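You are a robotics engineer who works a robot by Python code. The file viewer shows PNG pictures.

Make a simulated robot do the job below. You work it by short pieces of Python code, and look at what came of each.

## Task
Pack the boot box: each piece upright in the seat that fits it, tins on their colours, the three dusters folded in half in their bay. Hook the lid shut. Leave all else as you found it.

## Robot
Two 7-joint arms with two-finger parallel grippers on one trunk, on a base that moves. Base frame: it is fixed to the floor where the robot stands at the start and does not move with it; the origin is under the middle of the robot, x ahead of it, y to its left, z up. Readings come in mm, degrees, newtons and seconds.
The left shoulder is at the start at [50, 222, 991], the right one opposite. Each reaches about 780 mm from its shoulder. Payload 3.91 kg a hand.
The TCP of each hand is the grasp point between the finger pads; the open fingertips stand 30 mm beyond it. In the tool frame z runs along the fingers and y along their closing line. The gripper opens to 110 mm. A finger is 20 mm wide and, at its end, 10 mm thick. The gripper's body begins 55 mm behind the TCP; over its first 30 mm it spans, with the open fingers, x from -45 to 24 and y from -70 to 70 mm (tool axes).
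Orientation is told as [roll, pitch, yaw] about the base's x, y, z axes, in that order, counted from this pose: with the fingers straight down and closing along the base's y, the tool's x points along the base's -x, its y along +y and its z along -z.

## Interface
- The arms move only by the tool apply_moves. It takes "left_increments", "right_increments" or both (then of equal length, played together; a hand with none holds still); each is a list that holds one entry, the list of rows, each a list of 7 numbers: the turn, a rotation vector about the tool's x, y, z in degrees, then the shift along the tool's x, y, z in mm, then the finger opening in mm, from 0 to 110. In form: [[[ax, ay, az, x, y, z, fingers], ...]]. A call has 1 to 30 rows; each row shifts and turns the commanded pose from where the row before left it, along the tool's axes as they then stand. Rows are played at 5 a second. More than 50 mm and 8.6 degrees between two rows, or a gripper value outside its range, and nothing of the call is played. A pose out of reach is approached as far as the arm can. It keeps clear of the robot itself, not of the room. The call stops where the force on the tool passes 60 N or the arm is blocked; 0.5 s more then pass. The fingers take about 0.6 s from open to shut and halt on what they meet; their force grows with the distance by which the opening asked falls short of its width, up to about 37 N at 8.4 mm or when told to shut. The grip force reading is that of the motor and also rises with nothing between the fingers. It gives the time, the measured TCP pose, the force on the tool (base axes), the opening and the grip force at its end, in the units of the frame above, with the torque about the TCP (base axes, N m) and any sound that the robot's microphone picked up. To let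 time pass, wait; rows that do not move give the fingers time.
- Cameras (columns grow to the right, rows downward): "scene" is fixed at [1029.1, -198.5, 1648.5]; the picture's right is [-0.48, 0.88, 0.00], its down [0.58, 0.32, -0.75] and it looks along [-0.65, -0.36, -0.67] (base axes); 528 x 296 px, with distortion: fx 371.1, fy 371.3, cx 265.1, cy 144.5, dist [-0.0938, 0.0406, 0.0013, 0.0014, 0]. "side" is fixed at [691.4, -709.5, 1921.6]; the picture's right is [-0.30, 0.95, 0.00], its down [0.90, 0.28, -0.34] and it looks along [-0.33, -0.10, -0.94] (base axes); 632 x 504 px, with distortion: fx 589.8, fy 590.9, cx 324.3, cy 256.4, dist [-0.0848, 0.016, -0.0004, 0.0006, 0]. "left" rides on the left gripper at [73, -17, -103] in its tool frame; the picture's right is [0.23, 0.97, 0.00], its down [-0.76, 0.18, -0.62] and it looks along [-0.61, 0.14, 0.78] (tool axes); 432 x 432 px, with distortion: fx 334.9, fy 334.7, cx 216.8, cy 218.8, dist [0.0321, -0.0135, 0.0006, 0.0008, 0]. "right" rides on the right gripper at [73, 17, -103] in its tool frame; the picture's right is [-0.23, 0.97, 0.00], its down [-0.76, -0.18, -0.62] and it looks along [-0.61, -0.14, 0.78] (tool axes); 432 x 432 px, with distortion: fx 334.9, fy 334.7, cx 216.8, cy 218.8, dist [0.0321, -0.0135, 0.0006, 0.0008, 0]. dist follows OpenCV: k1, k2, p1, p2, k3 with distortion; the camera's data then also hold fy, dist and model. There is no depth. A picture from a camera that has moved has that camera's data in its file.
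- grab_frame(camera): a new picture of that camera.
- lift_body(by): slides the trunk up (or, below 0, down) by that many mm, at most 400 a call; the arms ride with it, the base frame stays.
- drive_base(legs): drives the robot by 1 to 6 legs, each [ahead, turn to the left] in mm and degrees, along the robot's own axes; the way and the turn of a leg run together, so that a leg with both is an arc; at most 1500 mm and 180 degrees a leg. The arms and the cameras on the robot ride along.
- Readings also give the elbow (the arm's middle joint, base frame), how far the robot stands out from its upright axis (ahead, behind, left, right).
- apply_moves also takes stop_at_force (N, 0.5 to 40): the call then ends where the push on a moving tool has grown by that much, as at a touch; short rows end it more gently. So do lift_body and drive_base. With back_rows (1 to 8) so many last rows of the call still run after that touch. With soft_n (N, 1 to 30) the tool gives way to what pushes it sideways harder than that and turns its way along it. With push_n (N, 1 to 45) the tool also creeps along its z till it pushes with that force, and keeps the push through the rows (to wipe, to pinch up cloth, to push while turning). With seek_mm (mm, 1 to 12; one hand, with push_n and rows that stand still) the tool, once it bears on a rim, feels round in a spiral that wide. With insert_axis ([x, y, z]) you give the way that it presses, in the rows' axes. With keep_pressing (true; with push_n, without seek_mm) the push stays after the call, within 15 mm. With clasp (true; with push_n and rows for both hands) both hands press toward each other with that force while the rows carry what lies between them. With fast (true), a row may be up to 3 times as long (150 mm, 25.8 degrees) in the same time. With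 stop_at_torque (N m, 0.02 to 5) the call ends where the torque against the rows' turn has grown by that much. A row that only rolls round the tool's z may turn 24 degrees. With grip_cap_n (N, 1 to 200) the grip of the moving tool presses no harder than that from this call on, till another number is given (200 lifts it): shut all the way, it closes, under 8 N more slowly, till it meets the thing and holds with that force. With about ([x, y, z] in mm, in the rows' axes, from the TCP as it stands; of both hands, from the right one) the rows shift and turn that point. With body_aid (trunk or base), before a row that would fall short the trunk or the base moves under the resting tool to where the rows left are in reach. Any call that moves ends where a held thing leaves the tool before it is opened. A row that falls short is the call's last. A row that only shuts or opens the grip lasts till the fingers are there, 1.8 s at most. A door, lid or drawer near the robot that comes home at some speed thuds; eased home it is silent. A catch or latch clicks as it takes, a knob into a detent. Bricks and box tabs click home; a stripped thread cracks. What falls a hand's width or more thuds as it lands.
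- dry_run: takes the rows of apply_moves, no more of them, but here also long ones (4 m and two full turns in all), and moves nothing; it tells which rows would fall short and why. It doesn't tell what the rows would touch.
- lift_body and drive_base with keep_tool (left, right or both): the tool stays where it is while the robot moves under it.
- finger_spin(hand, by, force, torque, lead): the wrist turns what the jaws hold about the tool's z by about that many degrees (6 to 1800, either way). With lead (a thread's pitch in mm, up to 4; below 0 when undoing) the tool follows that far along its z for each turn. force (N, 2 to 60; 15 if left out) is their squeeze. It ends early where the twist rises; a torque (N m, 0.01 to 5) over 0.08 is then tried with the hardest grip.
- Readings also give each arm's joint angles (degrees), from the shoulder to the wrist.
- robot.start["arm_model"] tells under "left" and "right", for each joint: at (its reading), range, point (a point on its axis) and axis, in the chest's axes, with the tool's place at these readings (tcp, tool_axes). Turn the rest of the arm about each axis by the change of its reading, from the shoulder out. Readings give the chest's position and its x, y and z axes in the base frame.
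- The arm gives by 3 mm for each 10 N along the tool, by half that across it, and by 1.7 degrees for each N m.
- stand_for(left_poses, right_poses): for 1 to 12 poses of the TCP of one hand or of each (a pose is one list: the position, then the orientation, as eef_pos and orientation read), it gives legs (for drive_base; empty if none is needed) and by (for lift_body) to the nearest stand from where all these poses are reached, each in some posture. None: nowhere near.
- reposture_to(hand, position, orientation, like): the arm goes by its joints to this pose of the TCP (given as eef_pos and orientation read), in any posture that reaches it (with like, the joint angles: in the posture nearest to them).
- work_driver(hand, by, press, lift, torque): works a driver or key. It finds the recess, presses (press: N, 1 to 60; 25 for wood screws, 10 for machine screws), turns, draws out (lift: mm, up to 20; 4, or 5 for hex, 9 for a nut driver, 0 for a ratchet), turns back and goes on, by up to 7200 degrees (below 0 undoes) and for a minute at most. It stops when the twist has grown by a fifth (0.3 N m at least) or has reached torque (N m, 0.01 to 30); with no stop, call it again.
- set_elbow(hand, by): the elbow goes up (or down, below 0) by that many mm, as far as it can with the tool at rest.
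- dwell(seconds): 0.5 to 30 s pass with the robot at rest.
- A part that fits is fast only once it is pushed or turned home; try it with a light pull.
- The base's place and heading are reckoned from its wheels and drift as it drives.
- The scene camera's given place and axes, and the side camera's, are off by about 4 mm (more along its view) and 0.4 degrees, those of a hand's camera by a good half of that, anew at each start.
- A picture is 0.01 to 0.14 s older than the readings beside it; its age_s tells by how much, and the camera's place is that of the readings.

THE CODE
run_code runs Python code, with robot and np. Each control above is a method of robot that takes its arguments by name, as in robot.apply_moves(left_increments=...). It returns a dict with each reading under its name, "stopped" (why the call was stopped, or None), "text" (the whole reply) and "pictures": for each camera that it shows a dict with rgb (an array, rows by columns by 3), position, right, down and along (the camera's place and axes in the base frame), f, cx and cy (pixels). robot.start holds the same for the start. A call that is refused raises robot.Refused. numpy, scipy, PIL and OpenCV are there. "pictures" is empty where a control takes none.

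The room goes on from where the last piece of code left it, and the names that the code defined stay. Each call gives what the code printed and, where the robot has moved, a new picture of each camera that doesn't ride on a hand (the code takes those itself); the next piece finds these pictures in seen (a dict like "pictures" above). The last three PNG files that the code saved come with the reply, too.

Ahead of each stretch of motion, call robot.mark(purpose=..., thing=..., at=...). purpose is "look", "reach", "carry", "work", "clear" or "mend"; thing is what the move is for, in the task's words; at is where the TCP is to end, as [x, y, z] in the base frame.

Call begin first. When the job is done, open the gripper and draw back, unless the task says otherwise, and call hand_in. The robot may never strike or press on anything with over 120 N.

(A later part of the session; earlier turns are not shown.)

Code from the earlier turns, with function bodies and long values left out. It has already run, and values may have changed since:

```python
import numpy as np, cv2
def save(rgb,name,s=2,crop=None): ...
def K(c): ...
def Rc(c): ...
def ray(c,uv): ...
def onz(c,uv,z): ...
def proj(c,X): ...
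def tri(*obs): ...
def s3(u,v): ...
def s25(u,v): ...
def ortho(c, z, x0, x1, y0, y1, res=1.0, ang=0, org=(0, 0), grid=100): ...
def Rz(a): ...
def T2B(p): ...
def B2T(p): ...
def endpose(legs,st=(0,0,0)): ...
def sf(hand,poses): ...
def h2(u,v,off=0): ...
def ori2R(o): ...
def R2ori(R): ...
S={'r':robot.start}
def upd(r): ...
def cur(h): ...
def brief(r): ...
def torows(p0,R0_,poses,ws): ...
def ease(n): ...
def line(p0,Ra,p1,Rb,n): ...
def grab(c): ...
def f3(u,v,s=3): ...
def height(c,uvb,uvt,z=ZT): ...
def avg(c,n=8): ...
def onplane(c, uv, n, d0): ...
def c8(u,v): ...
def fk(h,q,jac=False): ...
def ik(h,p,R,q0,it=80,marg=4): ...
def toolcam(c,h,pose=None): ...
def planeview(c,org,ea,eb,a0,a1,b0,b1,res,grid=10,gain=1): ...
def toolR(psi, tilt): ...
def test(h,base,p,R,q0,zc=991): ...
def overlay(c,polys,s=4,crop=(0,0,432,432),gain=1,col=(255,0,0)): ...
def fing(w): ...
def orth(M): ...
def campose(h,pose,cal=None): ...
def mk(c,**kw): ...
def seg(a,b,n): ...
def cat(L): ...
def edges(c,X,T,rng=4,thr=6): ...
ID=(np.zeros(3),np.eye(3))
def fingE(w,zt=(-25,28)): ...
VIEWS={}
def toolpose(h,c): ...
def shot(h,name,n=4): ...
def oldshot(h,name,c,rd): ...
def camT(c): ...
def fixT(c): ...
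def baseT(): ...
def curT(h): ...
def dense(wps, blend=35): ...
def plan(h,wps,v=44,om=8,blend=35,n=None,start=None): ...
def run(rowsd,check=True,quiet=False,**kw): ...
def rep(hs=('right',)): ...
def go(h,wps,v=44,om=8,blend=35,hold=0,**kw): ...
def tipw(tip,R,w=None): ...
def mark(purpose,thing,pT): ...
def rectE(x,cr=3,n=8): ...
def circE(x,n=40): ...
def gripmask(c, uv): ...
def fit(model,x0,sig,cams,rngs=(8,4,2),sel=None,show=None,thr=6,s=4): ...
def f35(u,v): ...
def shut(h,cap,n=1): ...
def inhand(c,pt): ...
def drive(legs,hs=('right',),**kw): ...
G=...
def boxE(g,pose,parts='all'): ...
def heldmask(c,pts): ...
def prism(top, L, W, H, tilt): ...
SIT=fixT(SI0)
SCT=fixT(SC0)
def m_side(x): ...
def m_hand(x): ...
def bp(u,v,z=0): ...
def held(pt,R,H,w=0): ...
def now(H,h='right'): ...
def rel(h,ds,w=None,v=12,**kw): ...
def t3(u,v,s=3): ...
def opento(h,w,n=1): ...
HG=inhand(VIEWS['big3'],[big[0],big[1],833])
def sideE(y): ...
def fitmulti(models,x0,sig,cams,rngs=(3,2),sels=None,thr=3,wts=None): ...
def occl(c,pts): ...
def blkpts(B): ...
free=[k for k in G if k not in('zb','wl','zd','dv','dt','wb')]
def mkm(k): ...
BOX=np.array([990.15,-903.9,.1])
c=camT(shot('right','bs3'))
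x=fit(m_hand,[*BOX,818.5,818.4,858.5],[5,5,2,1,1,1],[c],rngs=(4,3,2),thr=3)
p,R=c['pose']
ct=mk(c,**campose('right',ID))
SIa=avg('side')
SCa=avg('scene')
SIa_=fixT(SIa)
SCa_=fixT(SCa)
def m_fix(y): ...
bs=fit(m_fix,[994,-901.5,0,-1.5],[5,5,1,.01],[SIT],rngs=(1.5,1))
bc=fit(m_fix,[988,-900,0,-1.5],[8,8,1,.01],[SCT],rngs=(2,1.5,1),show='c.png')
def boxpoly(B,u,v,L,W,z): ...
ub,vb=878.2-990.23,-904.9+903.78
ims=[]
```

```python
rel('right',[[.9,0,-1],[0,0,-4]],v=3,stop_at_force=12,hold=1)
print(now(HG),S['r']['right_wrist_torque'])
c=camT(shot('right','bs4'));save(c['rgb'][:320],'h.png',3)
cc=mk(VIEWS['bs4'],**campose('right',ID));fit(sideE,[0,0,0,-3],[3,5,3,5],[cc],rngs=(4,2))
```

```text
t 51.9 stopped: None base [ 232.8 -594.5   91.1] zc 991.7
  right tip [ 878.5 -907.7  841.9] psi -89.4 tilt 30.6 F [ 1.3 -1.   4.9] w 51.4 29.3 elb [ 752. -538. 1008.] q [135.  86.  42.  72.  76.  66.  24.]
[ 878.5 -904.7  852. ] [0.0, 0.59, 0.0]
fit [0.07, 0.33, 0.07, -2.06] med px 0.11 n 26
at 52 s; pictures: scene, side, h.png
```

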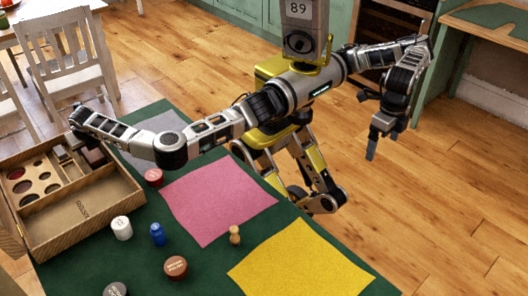

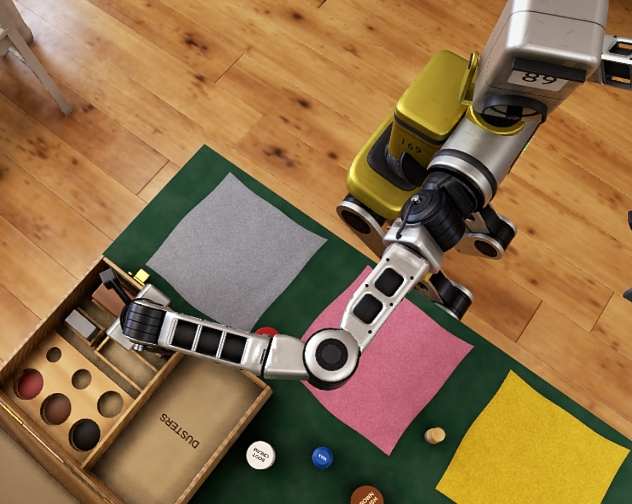

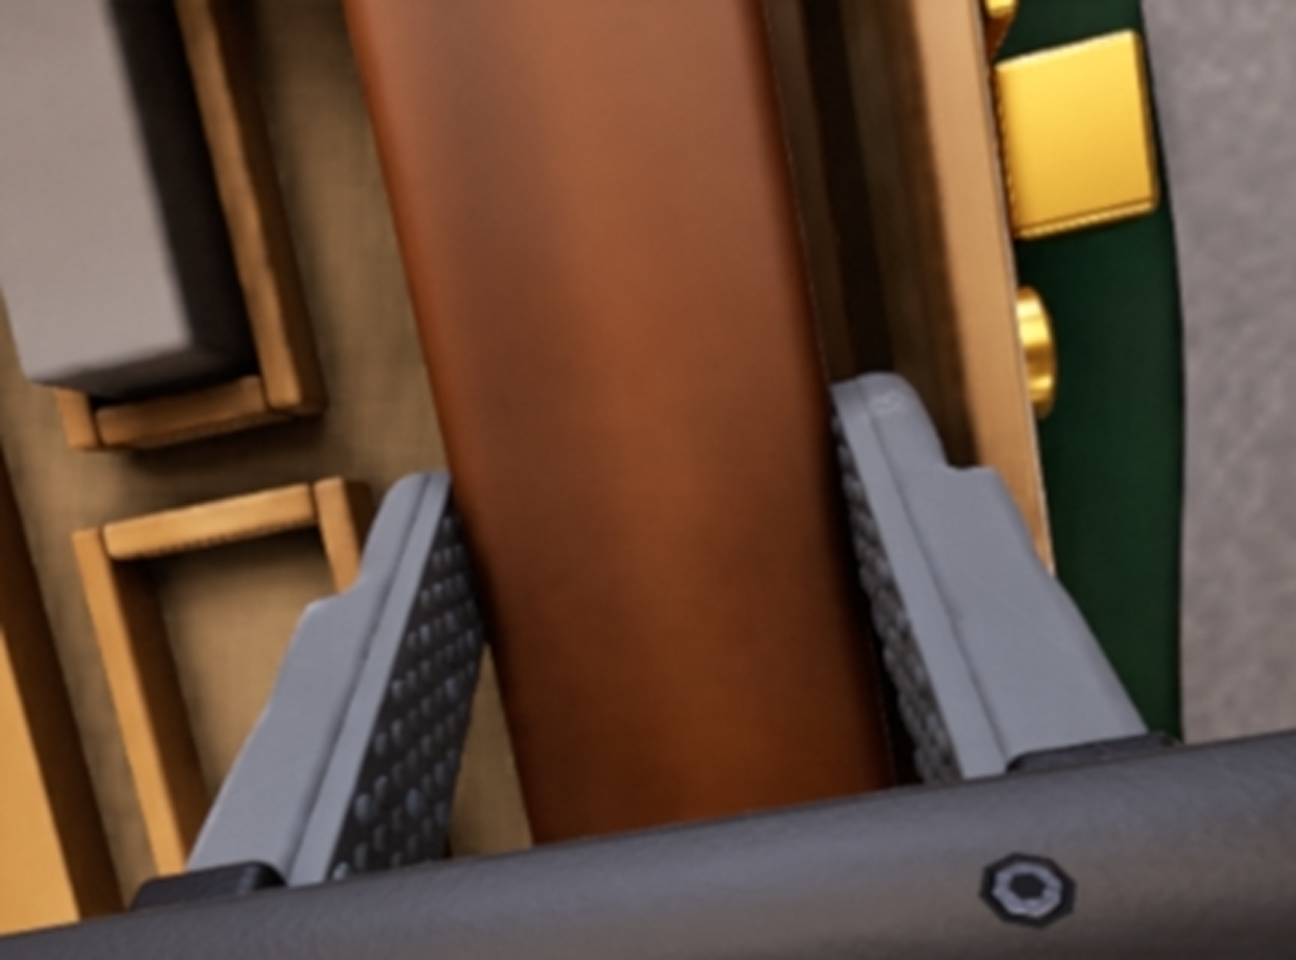

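```python
p,R=curT('right');up=R.T@[0,0,5.]
mark('clear','large brush',p+[0,10,90])
run({'right':[[0,0,0,*up,0],[0]*6+[58]]},check=False)
p,R=curT('right')
go('right',[(p+[4,0,25],R,58),(p+[30,20,95],R,64)],v=35)
c=camT(shot('right','bs5'));save(c['rgb'][:320],'h.png',3)
```

```text
t 53.2 stopped: None base [ 233.  -594.4   91.1] zc 991.5
  right tip [ 879.4 -906.9  842. ] psi -89.8 tilt 29.9 F [ 1.3  1.5 -2.6] w 58.5 0.6 elb [ 753. -540. 1006.] q [135.  86.  41.  72.  78.  68.  24.]
t 54.5 stopped: None base [ 233.3 -594.5   91.1] zc 991.5
  right tip [ 910.5 -887.7  936.1] psi -90.0 tilt 29.9 F [ 0.4  0.8 -3.4] w 64.4 0.0 elb [ 749. -582.  989.] q [115.  97.  26.  58.  99.  95.  30.]
at 55 s; pictures: scene, side, h.png
```

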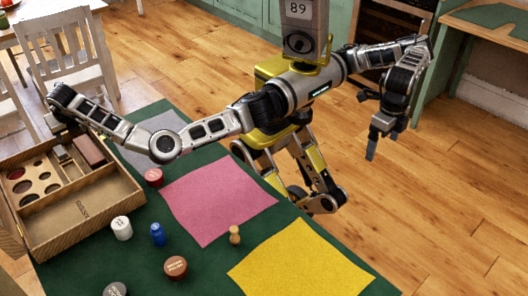

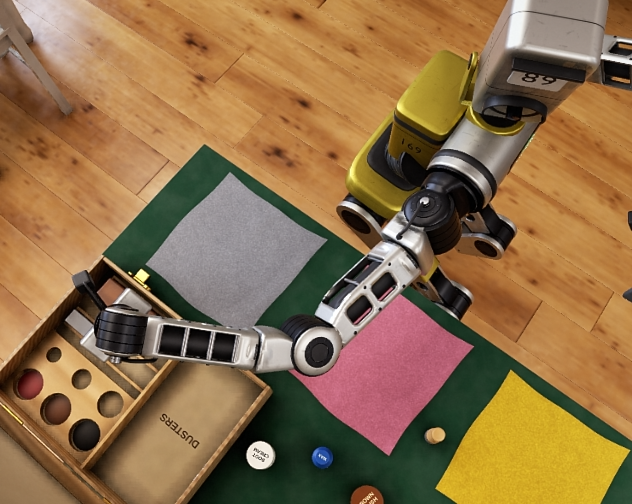

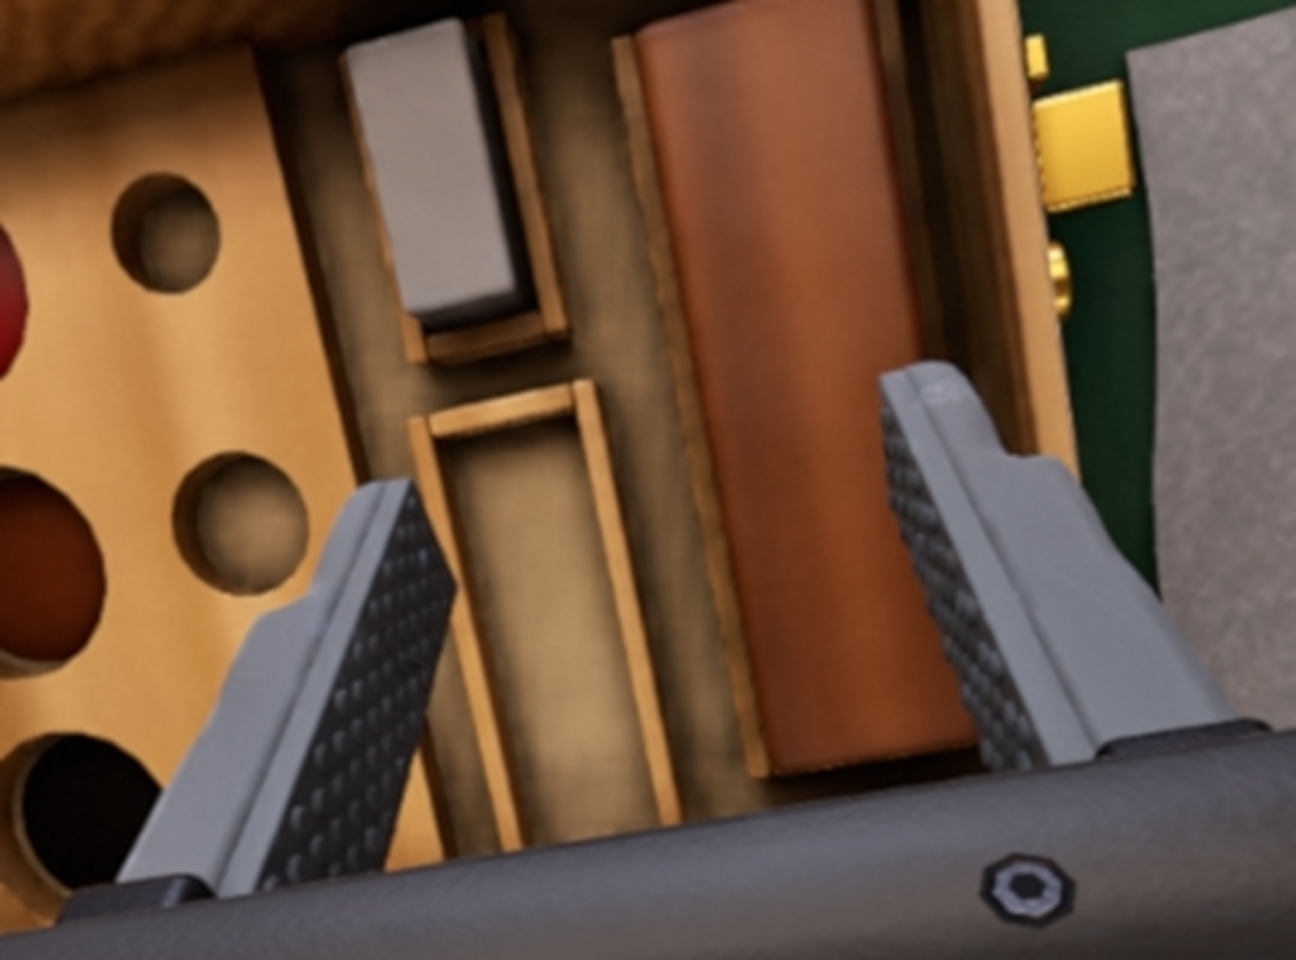

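```python
CB5=c;occl(c,blkpts(BOX))
x=fit(m_hand,[*BOX,818.5,818.4,858.5],[5,5,2,1,1,1],[c],rngs=(4,3,2),thr=3);BOXh=x[:3]
cc=dict(c);cc.pop('mask');cc=camT(VIEWS['bs5']);cc.pop('mask',None)
x=fit(lambda y:rectE(y,6),[879,-905,90,170.3,52.3,840],[5,5,3,.01,.01,15],[cc],rngs=(3,2),show='a.png')
R2=toolR(-27,30);mark('reach','small brush',[890,-200,950])
go('right',[tipw([900,-203,925],R2,64)])
c=camT(shot('right','med1'));save(c['rgb'][:320],'h.png',3.5)
SIa=avg('side');SCa=avg('scene')
save(np.hstack([cv2.resize(SIa['rgb'][250:370,60:200],None,fx=6,fy=6,interpolation=cv2.INTER_CUBIC),cv2.resize(SCa['rgb'][100:190,40:145],None,fx=8,fy=8,interpolation=cv2.INTER_CUBIC)]),'b.png',1)
```

```text
fit [990.36, -905.6, 0.07, 818.92, 818.39, 856.79] med px 0.27 n 202
fit [879.89, -904.0, 89.92, 170.3, 52.3, 842.83] med px 0.17 n 28
t 59.0 stopped: None base [ 233.3 -594.5   91.1] zc 991.5
  right tip [ 897.9 -203.2  923.9] psi -26.8 tilt 30.3 F [ 0.9 -1.2 -1.1] w 64.4 0.0 elb [ 541. -259. 1040.] q [99. 14. 76. 58. 68. 83. 44.]
at 59 s; pictures: scene, side, a.png, h.png, b.png
```

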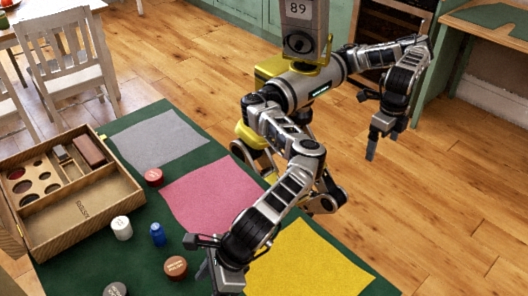

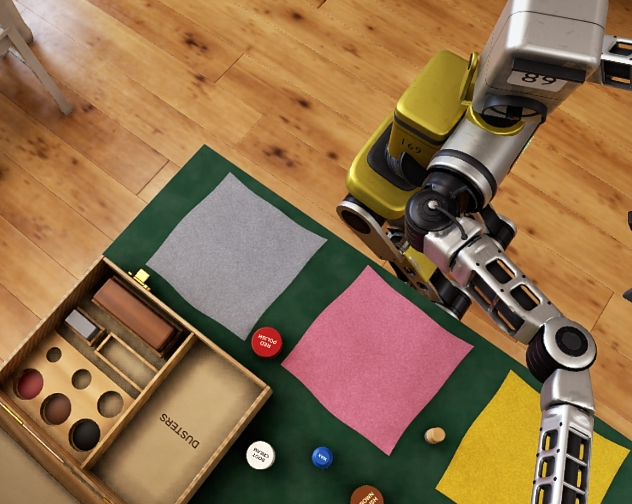

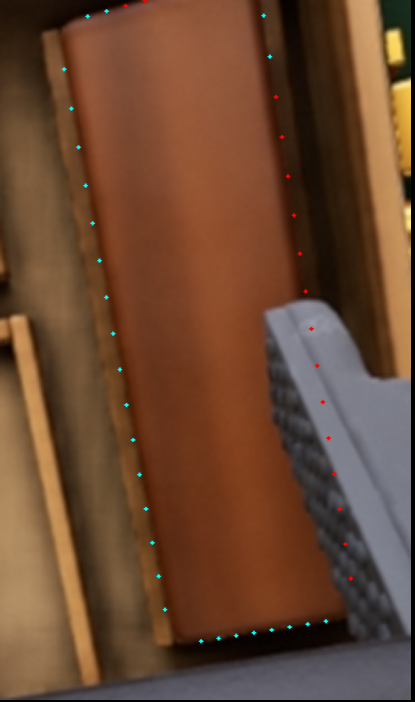

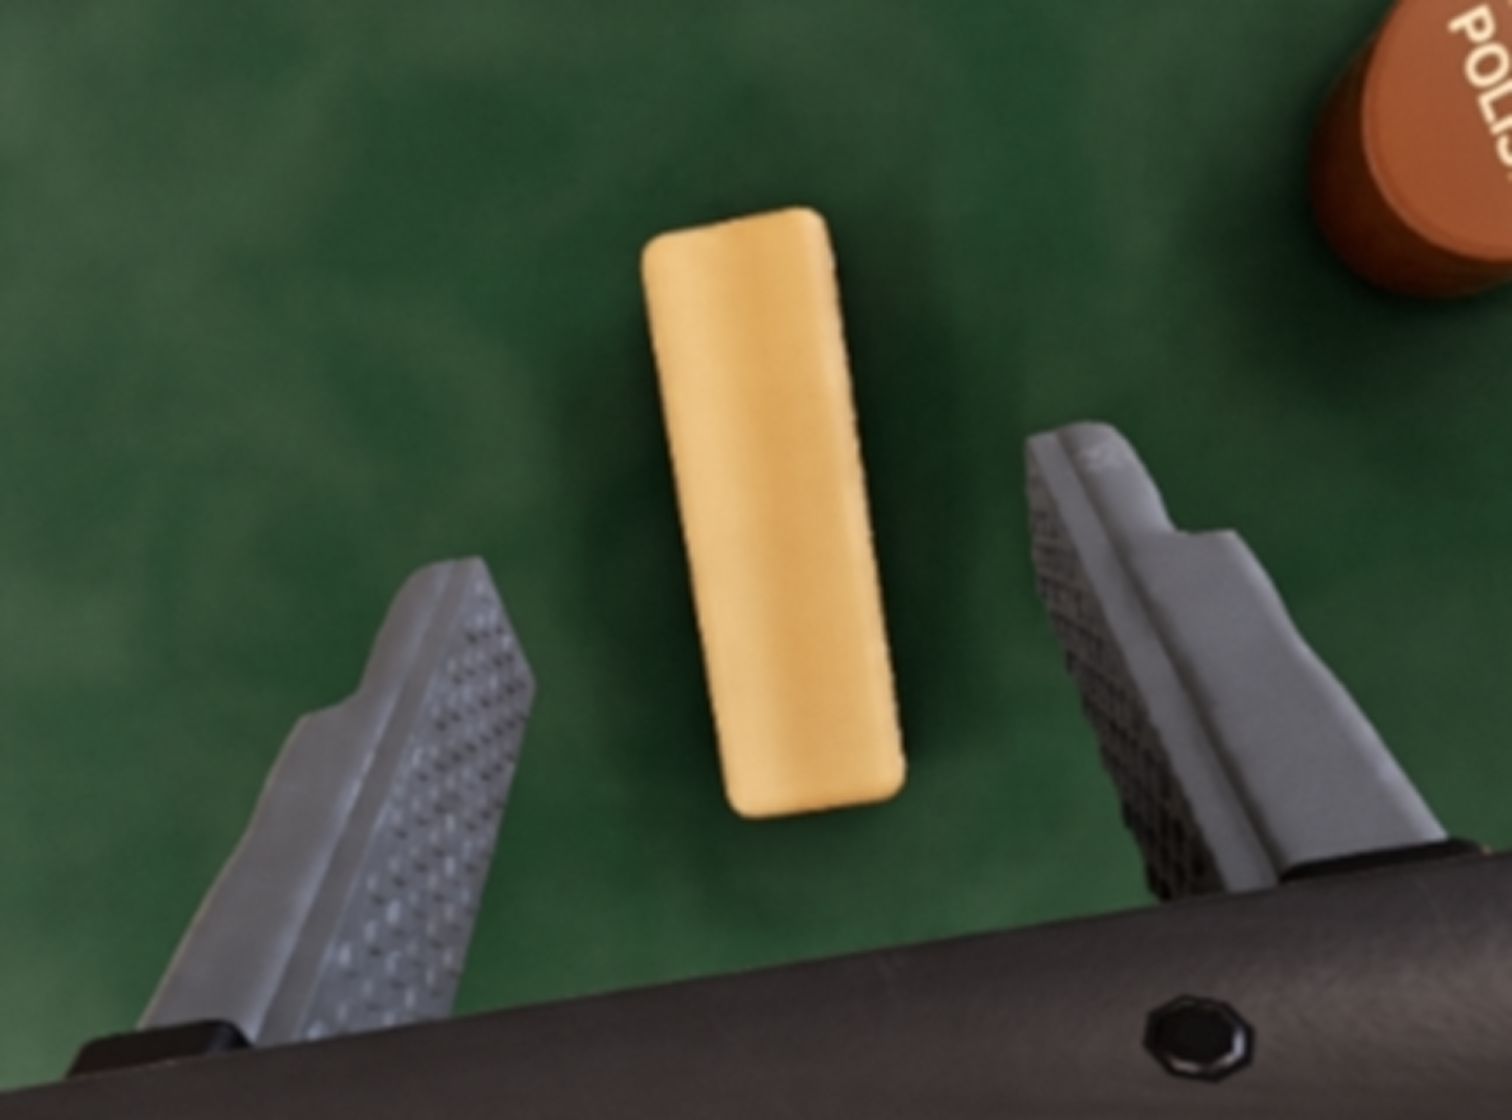

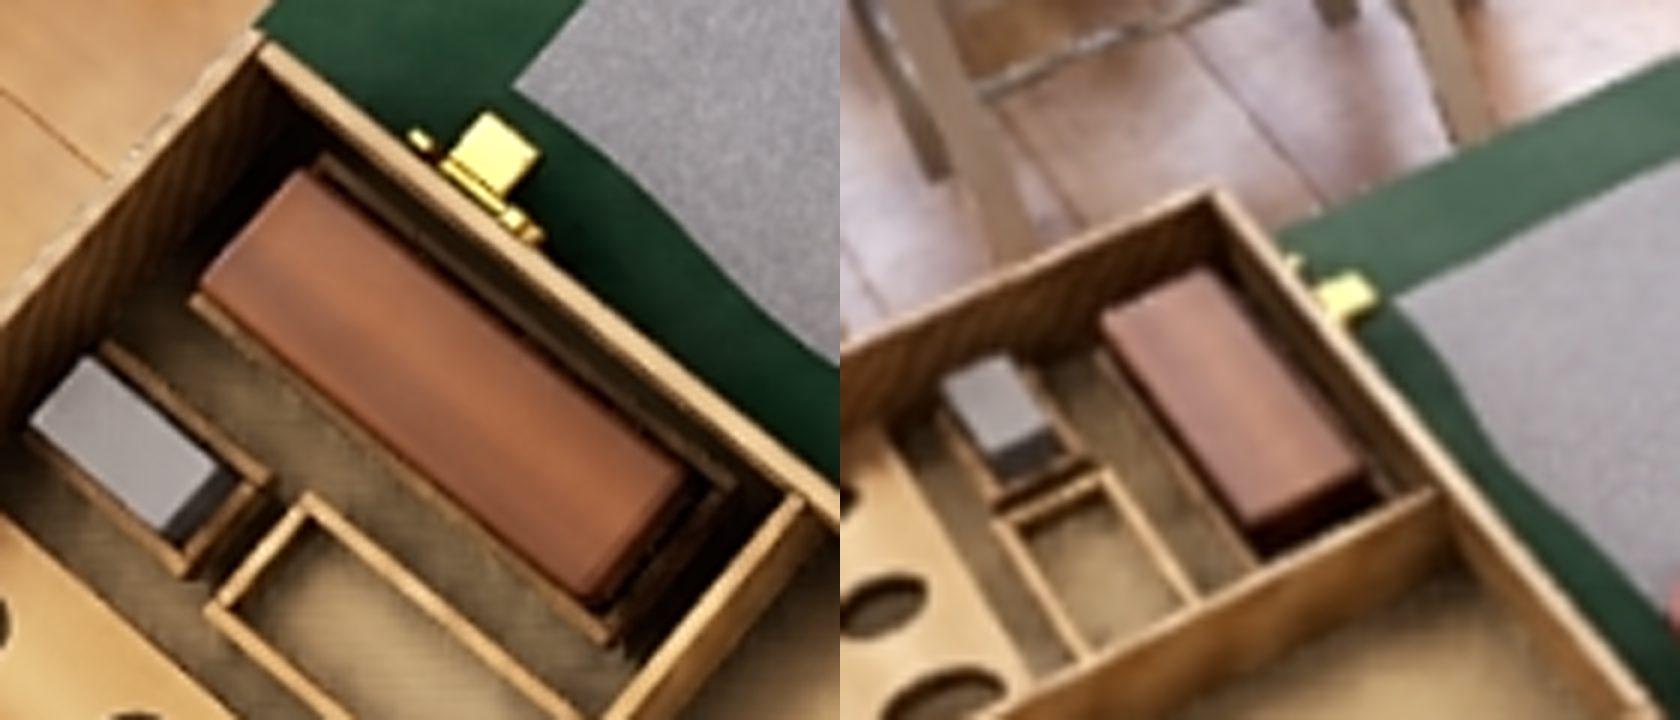

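```python
c1=c
cs=np.array([onz(c1,t3(*q,3.5),837) for q in[(730,822),(910,795),(822,200),(638,240)]]);d=cs[2]+cs[3]-cs[0]-cs[1]
x=fit(lambda y:rectE(y,6),[*cs.mean(0)[:2],np.degrees(np.arctan2(d[1],d[0])),118,35,837],[9,9,9,9,9,.01],[c1])
R=toolR(x[2],30);e=Rz(x[2])[:,0];wp=tipw(np.array([x[0],x[1],862])+3*e,R,54);mark('reach','small brush',wp[0]-[0,0,35]);go('right',[wp],v=35)
c2=camT(shot('right','med2'))
x=fit(lambda y:rectE(y,6),x,[9,9,9,9,9,9],[c1,c2],rngs=(10,6,3,2),show='a.png');med=x
xb=fit(lambda y:rectE(y,6),x,[9,9,9,.01,9,.01],[c2],rngs=(3,2))
save(ortho(CB5,818.5,920,1000,-940,-770,.15,grid=10),'b.png',1)
```

```text
fit [910.56, -204.97, -29.22, 112.5, 35.75, 837.0] med px 0.07 n 48
t 59.9 stopped: None base [ 233.2 -594.5   91.1] zc 991.5
  right tip [ 913.3 -206.1  861.4] psi -29.1 tilt 30.0 F [ 2.2 -0.4 -2.5] w 54.4 0.0 elb [ 553. -259. 1008.] q [93. 17. 80. 57. 71. 78. 48.]
fit [912.89, -203.97, -29.2, 122.75, 39.5, 815.11] med px 0.17 n 96
fit [912.87, -203.9, -29.18, 122.75, 39.67, 815.11] med px 0.09 n 48
at 60 s; pictures: scene, side, a.png, b.png
```

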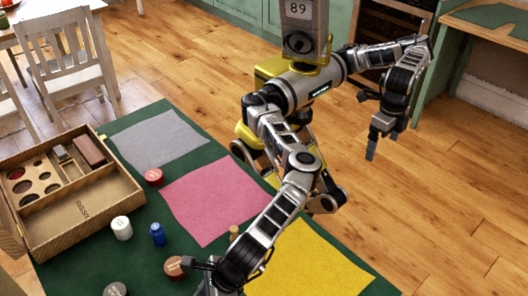

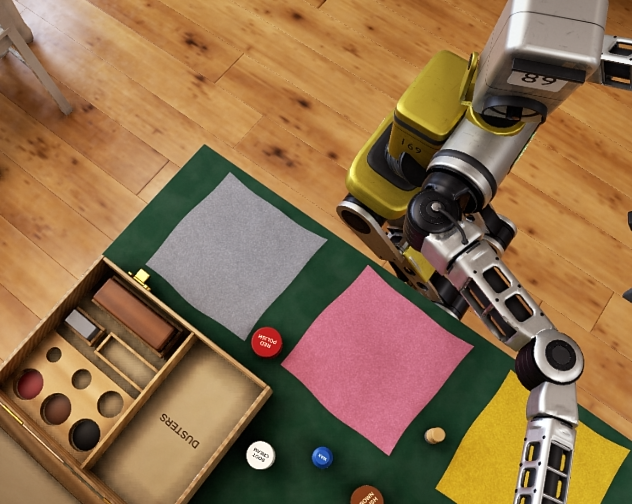

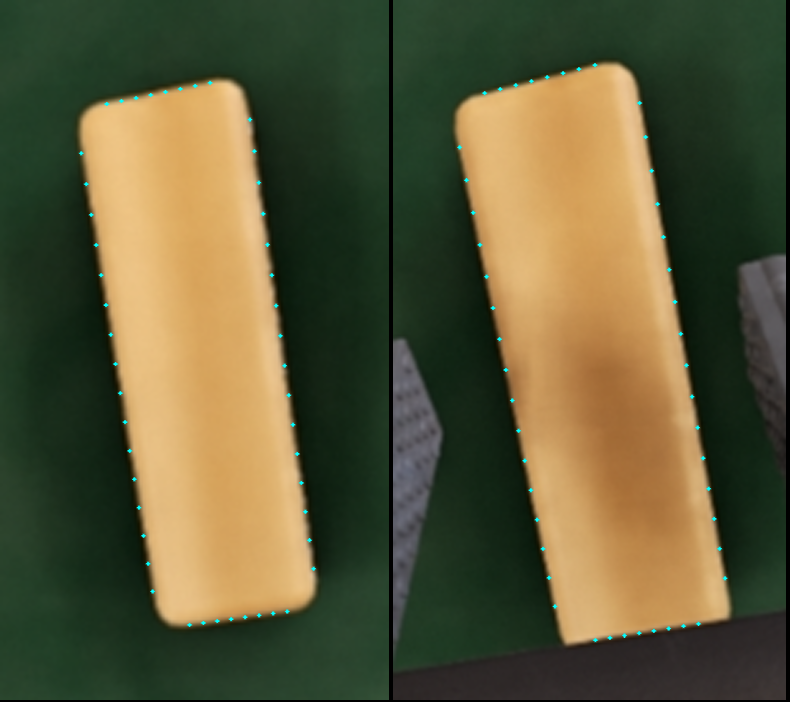

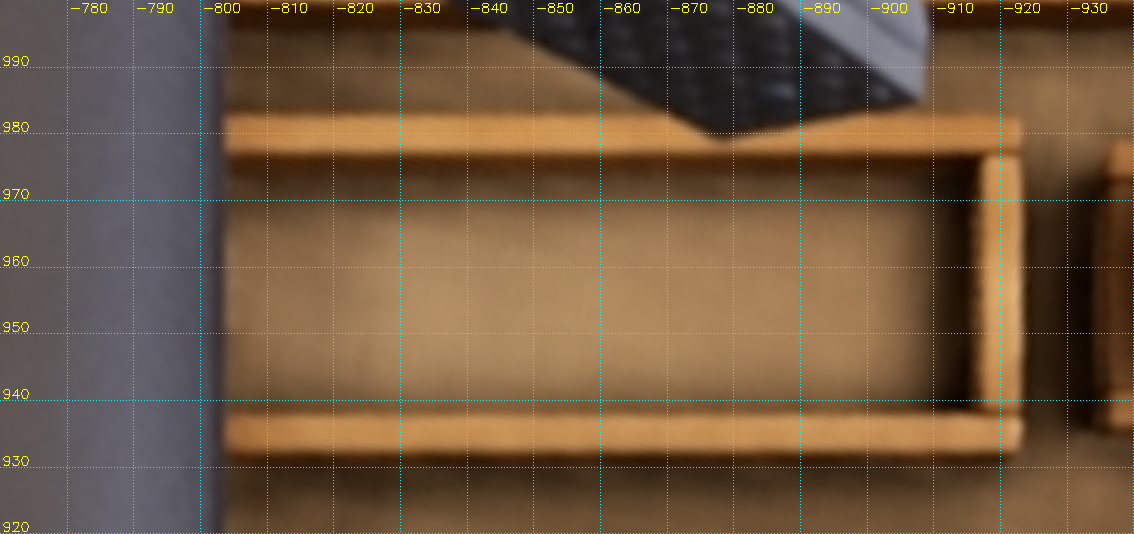

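```python
_gm=gripmask
def gripmask(c,uv):
    ok=_gm(c,uv)
    if c.get('h')=='right': ok=ok&(uv[:,1]<312-(312-243)*uv[:,0]/432-3.5)
    if c.get('h')=='left': ok=ok&(uv[:,1]<238+(303-238)*uv[:,0]/432-3.5)
    return ok
x=fit(lambda y:rectE(y,6),[910.56,-204.97,-29.22,112.5,35.75,837],[9,9,9,9,9,9],[c1,c2],rngs=(4,3,2),show='a.png');med=x
xb=fit(lambda y:rectE(y,6),x,[9,9,9,.01,9,.01],[c2],rngs=(3,2))
for z in(832,835,838): fit(lambda y:rectE(y,6),[*x[:5],z],[9,9,9,9,9,.001],[c1],rngs=(3,2))
```

```text
fit [911.92, -204.21, -29.18, 118.86, 38.02, 822.79] med px 0.14 n 88
fit [911.87, -204.11, -29.17, 118.86, 38.06, 822.79] med px 0.05 n 40
fit [912.56, -205.59, -29.18, 118.25, 36.51, 832.0] med px 0.08 n 40
fit [912.79, -206.02, -29.2, 118.07, 36.03, 835.0] med px 0.08 n 40
fit [911.84, -204.35, -29.15, 118.86, 38.1, 838.0] med px 0.10 n 16
at 60 s; pictures: a.png
```

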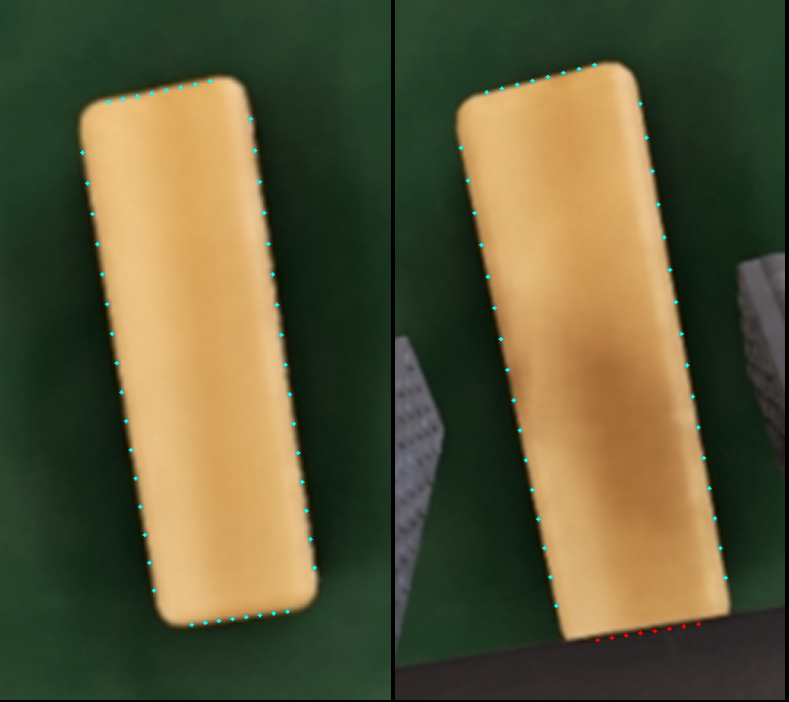

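```python
R=toolR(-29.2,30);e=Rz(-29.2)[:,0]
go('right',[tipw(np.array([911,-204.9,826])+3*e,R,48)],v=25)
shut('right',30)
c3=camT(shot('right','med3'));save(c3['rgb'][:320],'h.png',3)
W_=S['r']['right_width']+.7
x3=fit(lambda y:rectE(y,6),[911,-204.9,-29.2,114,W_,835],[9,9,9,.01,.01,9],[c3],rngs=(8,4,2),show='a.png')
x1=fit(lambda y:rectE(y,6),[910.8,-205,-29.2,114,W_,x3[5]],[9,9,9,9,9,.001],[c1],rngs=(4,3,2))
```

```text
t 60.6 stopped: None base [ 233.4 -594.5   91.1] zc 991.5
  right tip [ 913.8 -206.2  825.9] psi -29.2 tilt 29.9 F [ 1.2 -1.6  0.7] w 48.1 0.0 elb [ 551. -257.  989.] q [89. 16. 83. 58. 73. 76. 48.]
t 61.4 stopped: None base [ 233.3 -594.5   91.1] zc 991.5
  right tip [ 913.7 -206.2  826.1] psi -29.2 tilt 29.9 F [ 1.8 -2.3  1.1] w 35.1 28.4 elb [ 551. -257.  989.] q [89. 16. 83. 58. 73. 76. 48.]
fit [909.85, -204.53, -29.06, 114.0, 35.8, 832.63] med px 0.05 n 24
fit [911.04, -204.81, -29.21, 114.63, 36.42, 832.63] med px 0.07 n 48
at 61 s; pictures: scene, side, h.png, a.png
```

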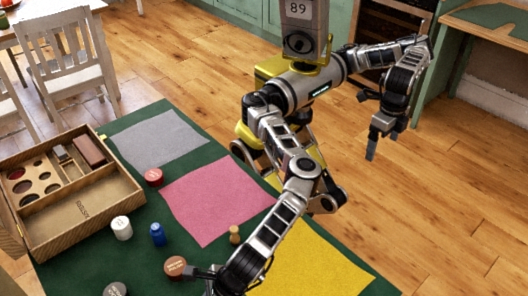

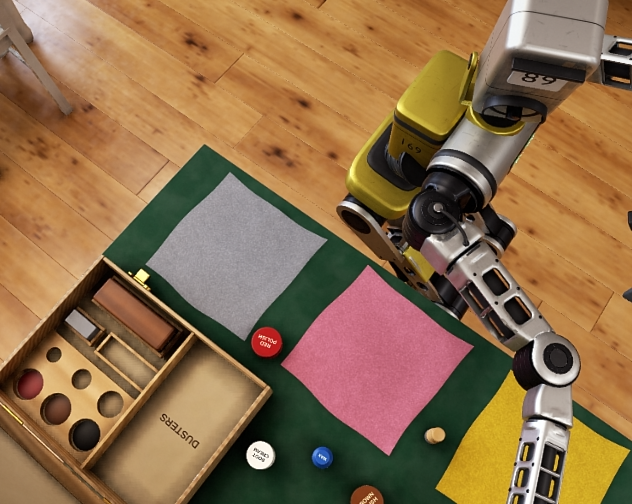

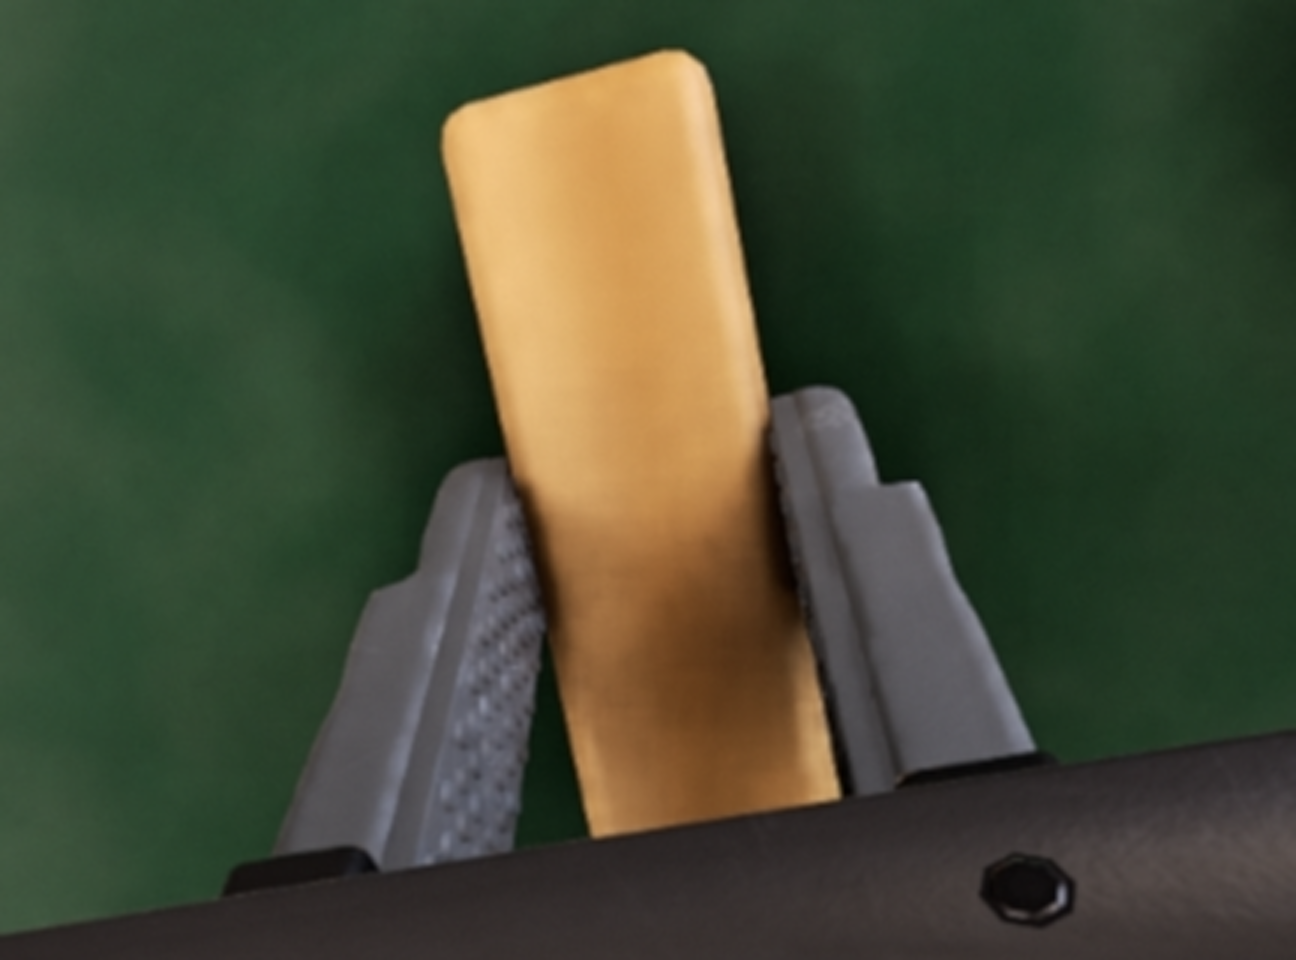

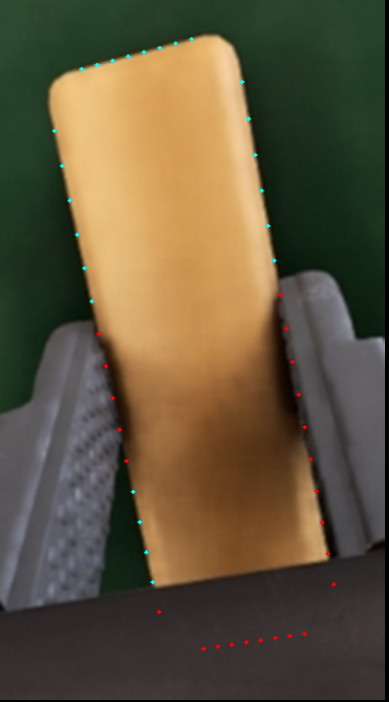

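```python
HM=inhand(VIEWS['med3'],[910.2,-204.7,833]);print(HM)
p,R=curT('right');R2=toolR(-90+BOX[2],30);tg=bp(G['m_u'],G['m_v'],864)
mark('carry','small brush',held(tg-[0,0,20],R2,HM)[0])
go('right',[(p+[0,-5,100],R,0),held([935,-760,935],R2,HM),held(tg+[0,0,60],R2,HM),held(tg,R2,HM)],blend=45)
c=camT(shot('right','ms1'));heldmask(c,prism(HM,116,37,36,30));occl(c,blkpts(BOX))
def bigpts(B): return [Rz(B[2])@[G['b_u']+a*28,G['b_v']+b*87,z]+[B[0],B[1],0] for a in(1,-1) for b in(1,-1) for z in(822,843)]
occl(c,bigpts(BOX))
x=fit(m_hand,[*BOX,818.5,818.4,858.5],[5,5,2,1,1,1],[c],rngs=(5,3,2),show='b.png',thr=3)
BOX=x[:3].copy();print(c['pose'][0]+c['pose'][1]@HM,bp(G['m_u'],G['m_v']))
save(ortho(c,818.5,900,1020,-950,-790,.15,grid=10),'a.png',1)
```

```text
[ 0.3  0.  22.3]
t 66.5 stopped: None base [ 233.3 -594.5   91.1] zc 991.5
  right tip [ 957.3 -859.   854.1] psi -90.0 tilt 29.8 F [ 1.7  1.  -1.8] w 35.1 28.8 elb [ 752. -551.  997.] q [130.  90.  37.  50.  79.  78.  42.]
fit [989.34, -904.8, 0.05, 819.89, 819.09, 858.5] med px 0.25 n 63
[ 956.9 -855.6  860.9] [ 956.6 -857.1    0. ]
at 66 s; pictures: scene, side, b.png, a.png
```

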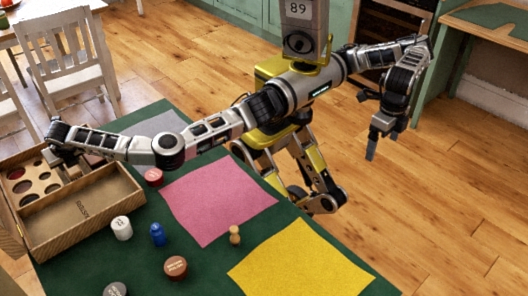

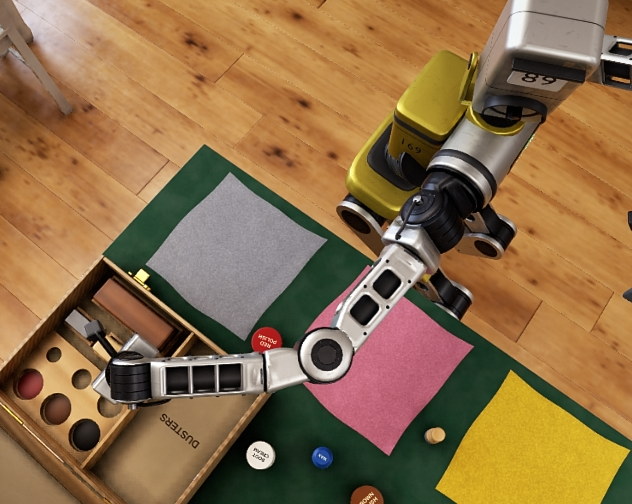

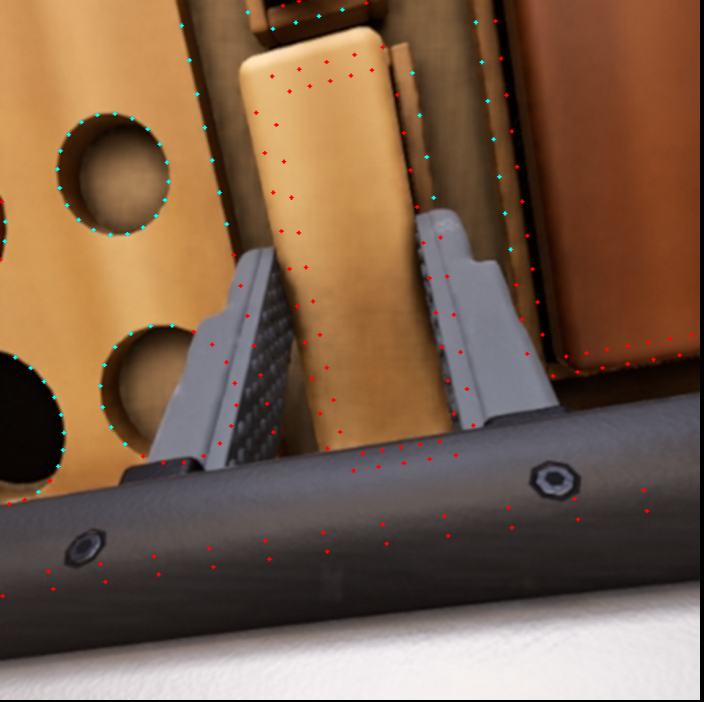

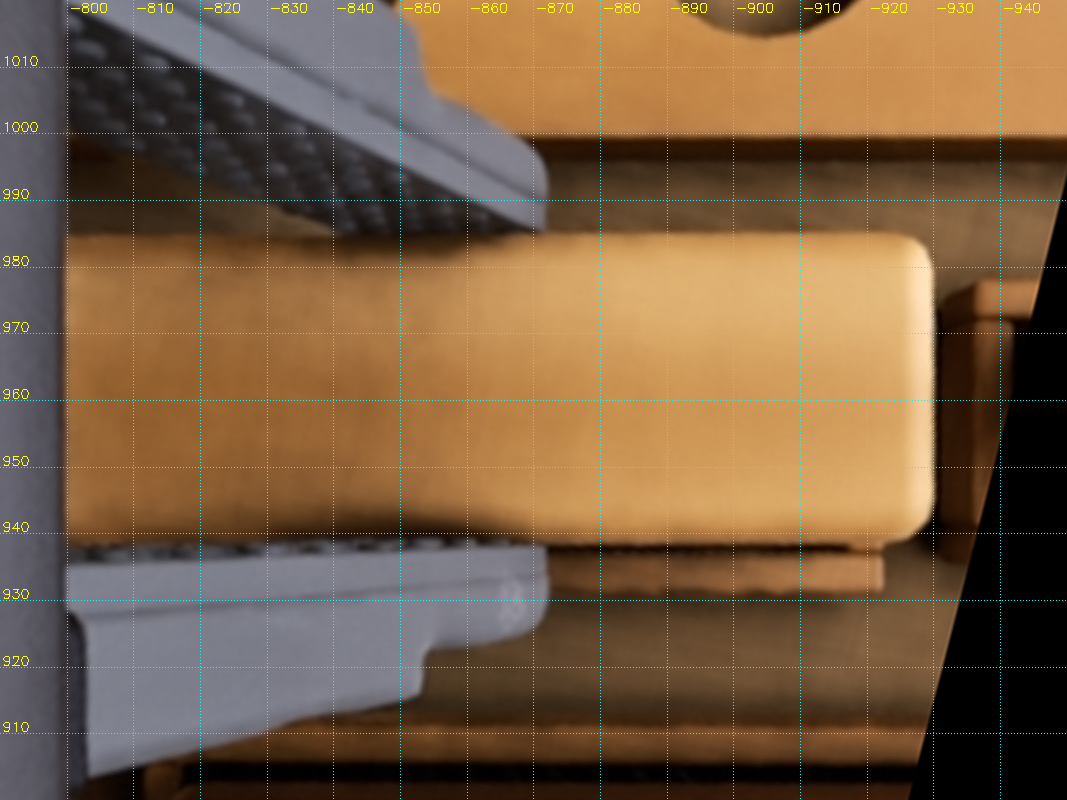

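```python
rel('right',[[-.3,-1.3,-2],[0,0,-20]],v=6,stop_at_force=6)
print(now(HM),S['r']['right_wrist_torque'])
c=camT(shot('right','ms2'));save(c['rgb'][:320],'h.png',3)
```

```text
t 68.3 stopped: stopped in row 6 (right hand): the force on the tool changed by as much as was asked; the commanded pose now lies on the row's line, as far along as the tool got base [ 233.3 -594.5   91.1] zc 991.5
  right tip [ 957.6 -860.3  837.2] psi -90.0 tilt 29.9 F [ 2.7  0.3 -0.8] w 35.1 29.1 elb [ 753. -549.  997.] q [132.  89.  40.  51.  75.  74.  43.]
  > stopped in row 6 (right hand): the force on the tool changed by as much as was asked; the commanded pose now lies on the row's line, as far along as the tool got
[ 957.5 -856.7  844. ] [0.09, 0.41, -0.16]
at 68 s; pictures: scene, side, h.png
```

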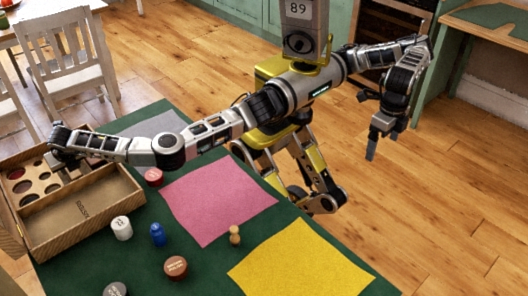

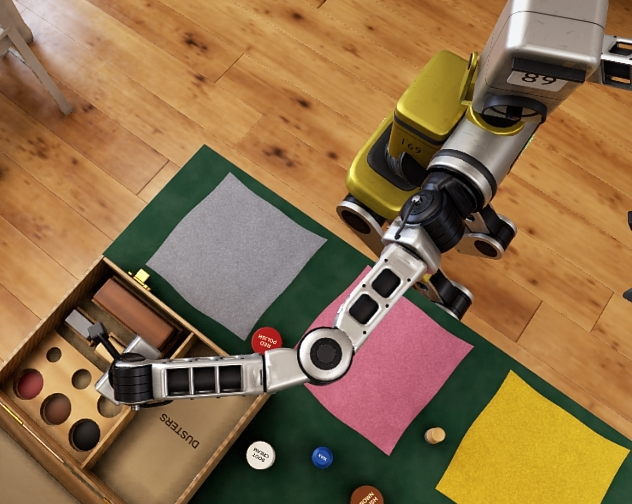

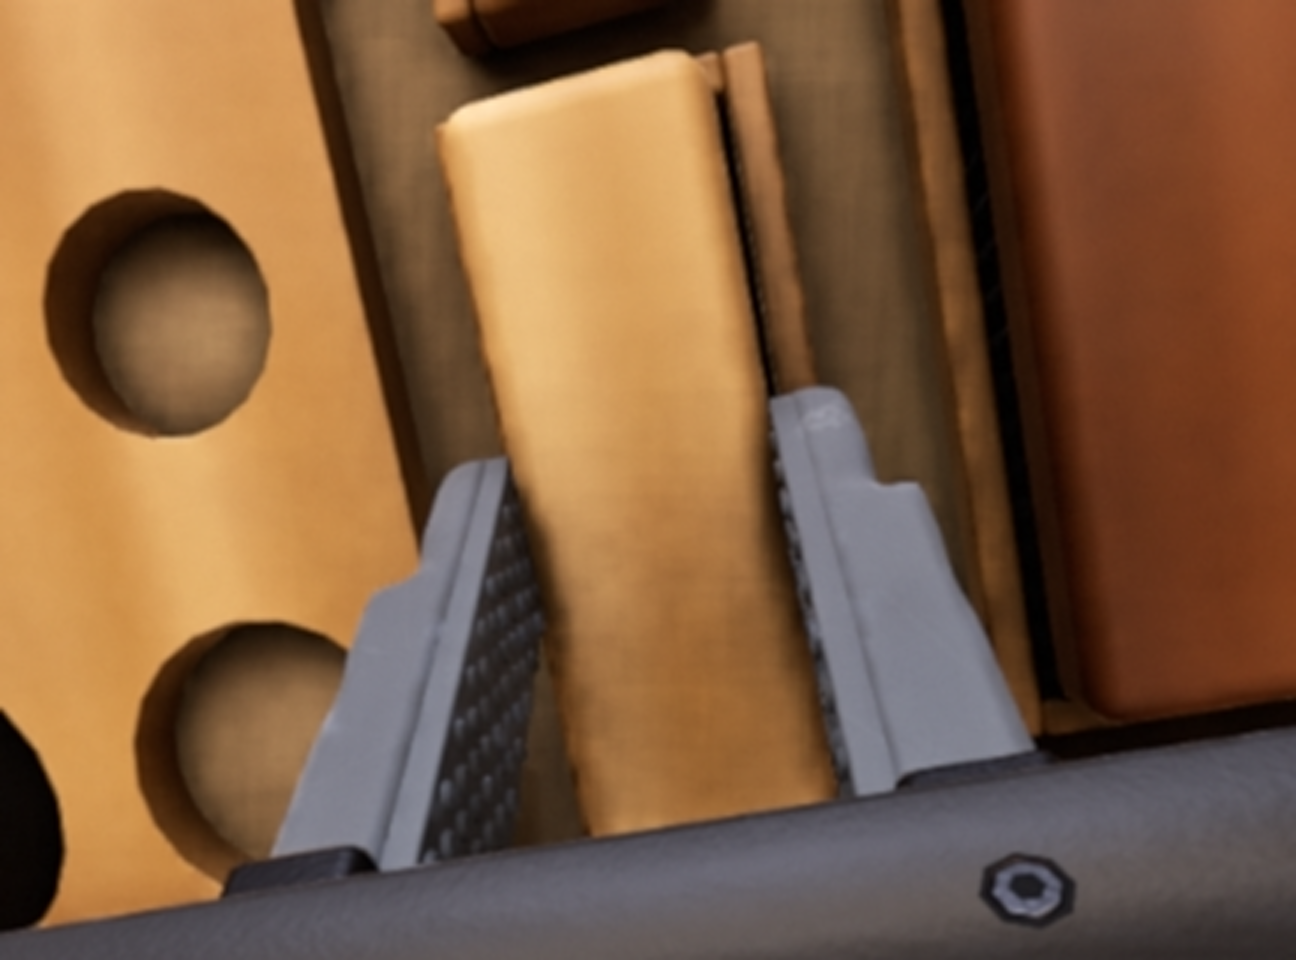

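```python
p,R=curT('right');mark('clear','small brush',p+[0,15,85])
opento('right',46)
R2=toolR(42,35);e=Rz(42)[:,0]
go('right',[(p+[0,15,90],R,50)],v=40)
shot('right','ms3')
mark('reach','black tin',[1010,-410,915])
go('right',[tipw(np.array([1033,-390,895])-10*e,R2,78)])
c=camT(shot('right','bk1'));save(c['rgb'][:320],'h.png',3);save(VIEWS['ms3']['rgb'][:320],'b.png',2.5)
x=fit(circE,[1033,-390,28,831],[9,9,3,.01],[c],rngs=(12,6,3,2),show='a.png',thr=3);t1=x;c1=c
```

```text
t 69.9 stopped: None base [ 233.3 -594.6   91.1] zc 991.5
  right tip [ 957.1 -845.6  927.2] psi -89.9 tilt 29.8 F [ 2.   1.1 -3.9] w 48.8 0.1 elb [ 750. -577.  994.] q [111.  96.  26.  46. 102.  96.  42.]
t 74.4 stopped: None base [ 233.3 -594.5   91.1] zc 991.5
  right tip [1026.4 -396.7  895.4] psi 41.8 tilt 35.0 F [ 1.  -2.4  0. ] w 78.1 0.0 elb [ 668. -379. 1125.] q [130.  43.  83.  75.  91.  67. -77.]
fit [1033.44, -387.24, 27.95, 831.0] med px 0.20 n 40
at 74 s; pictures: scene, side, h.png, b.png, a.png
```

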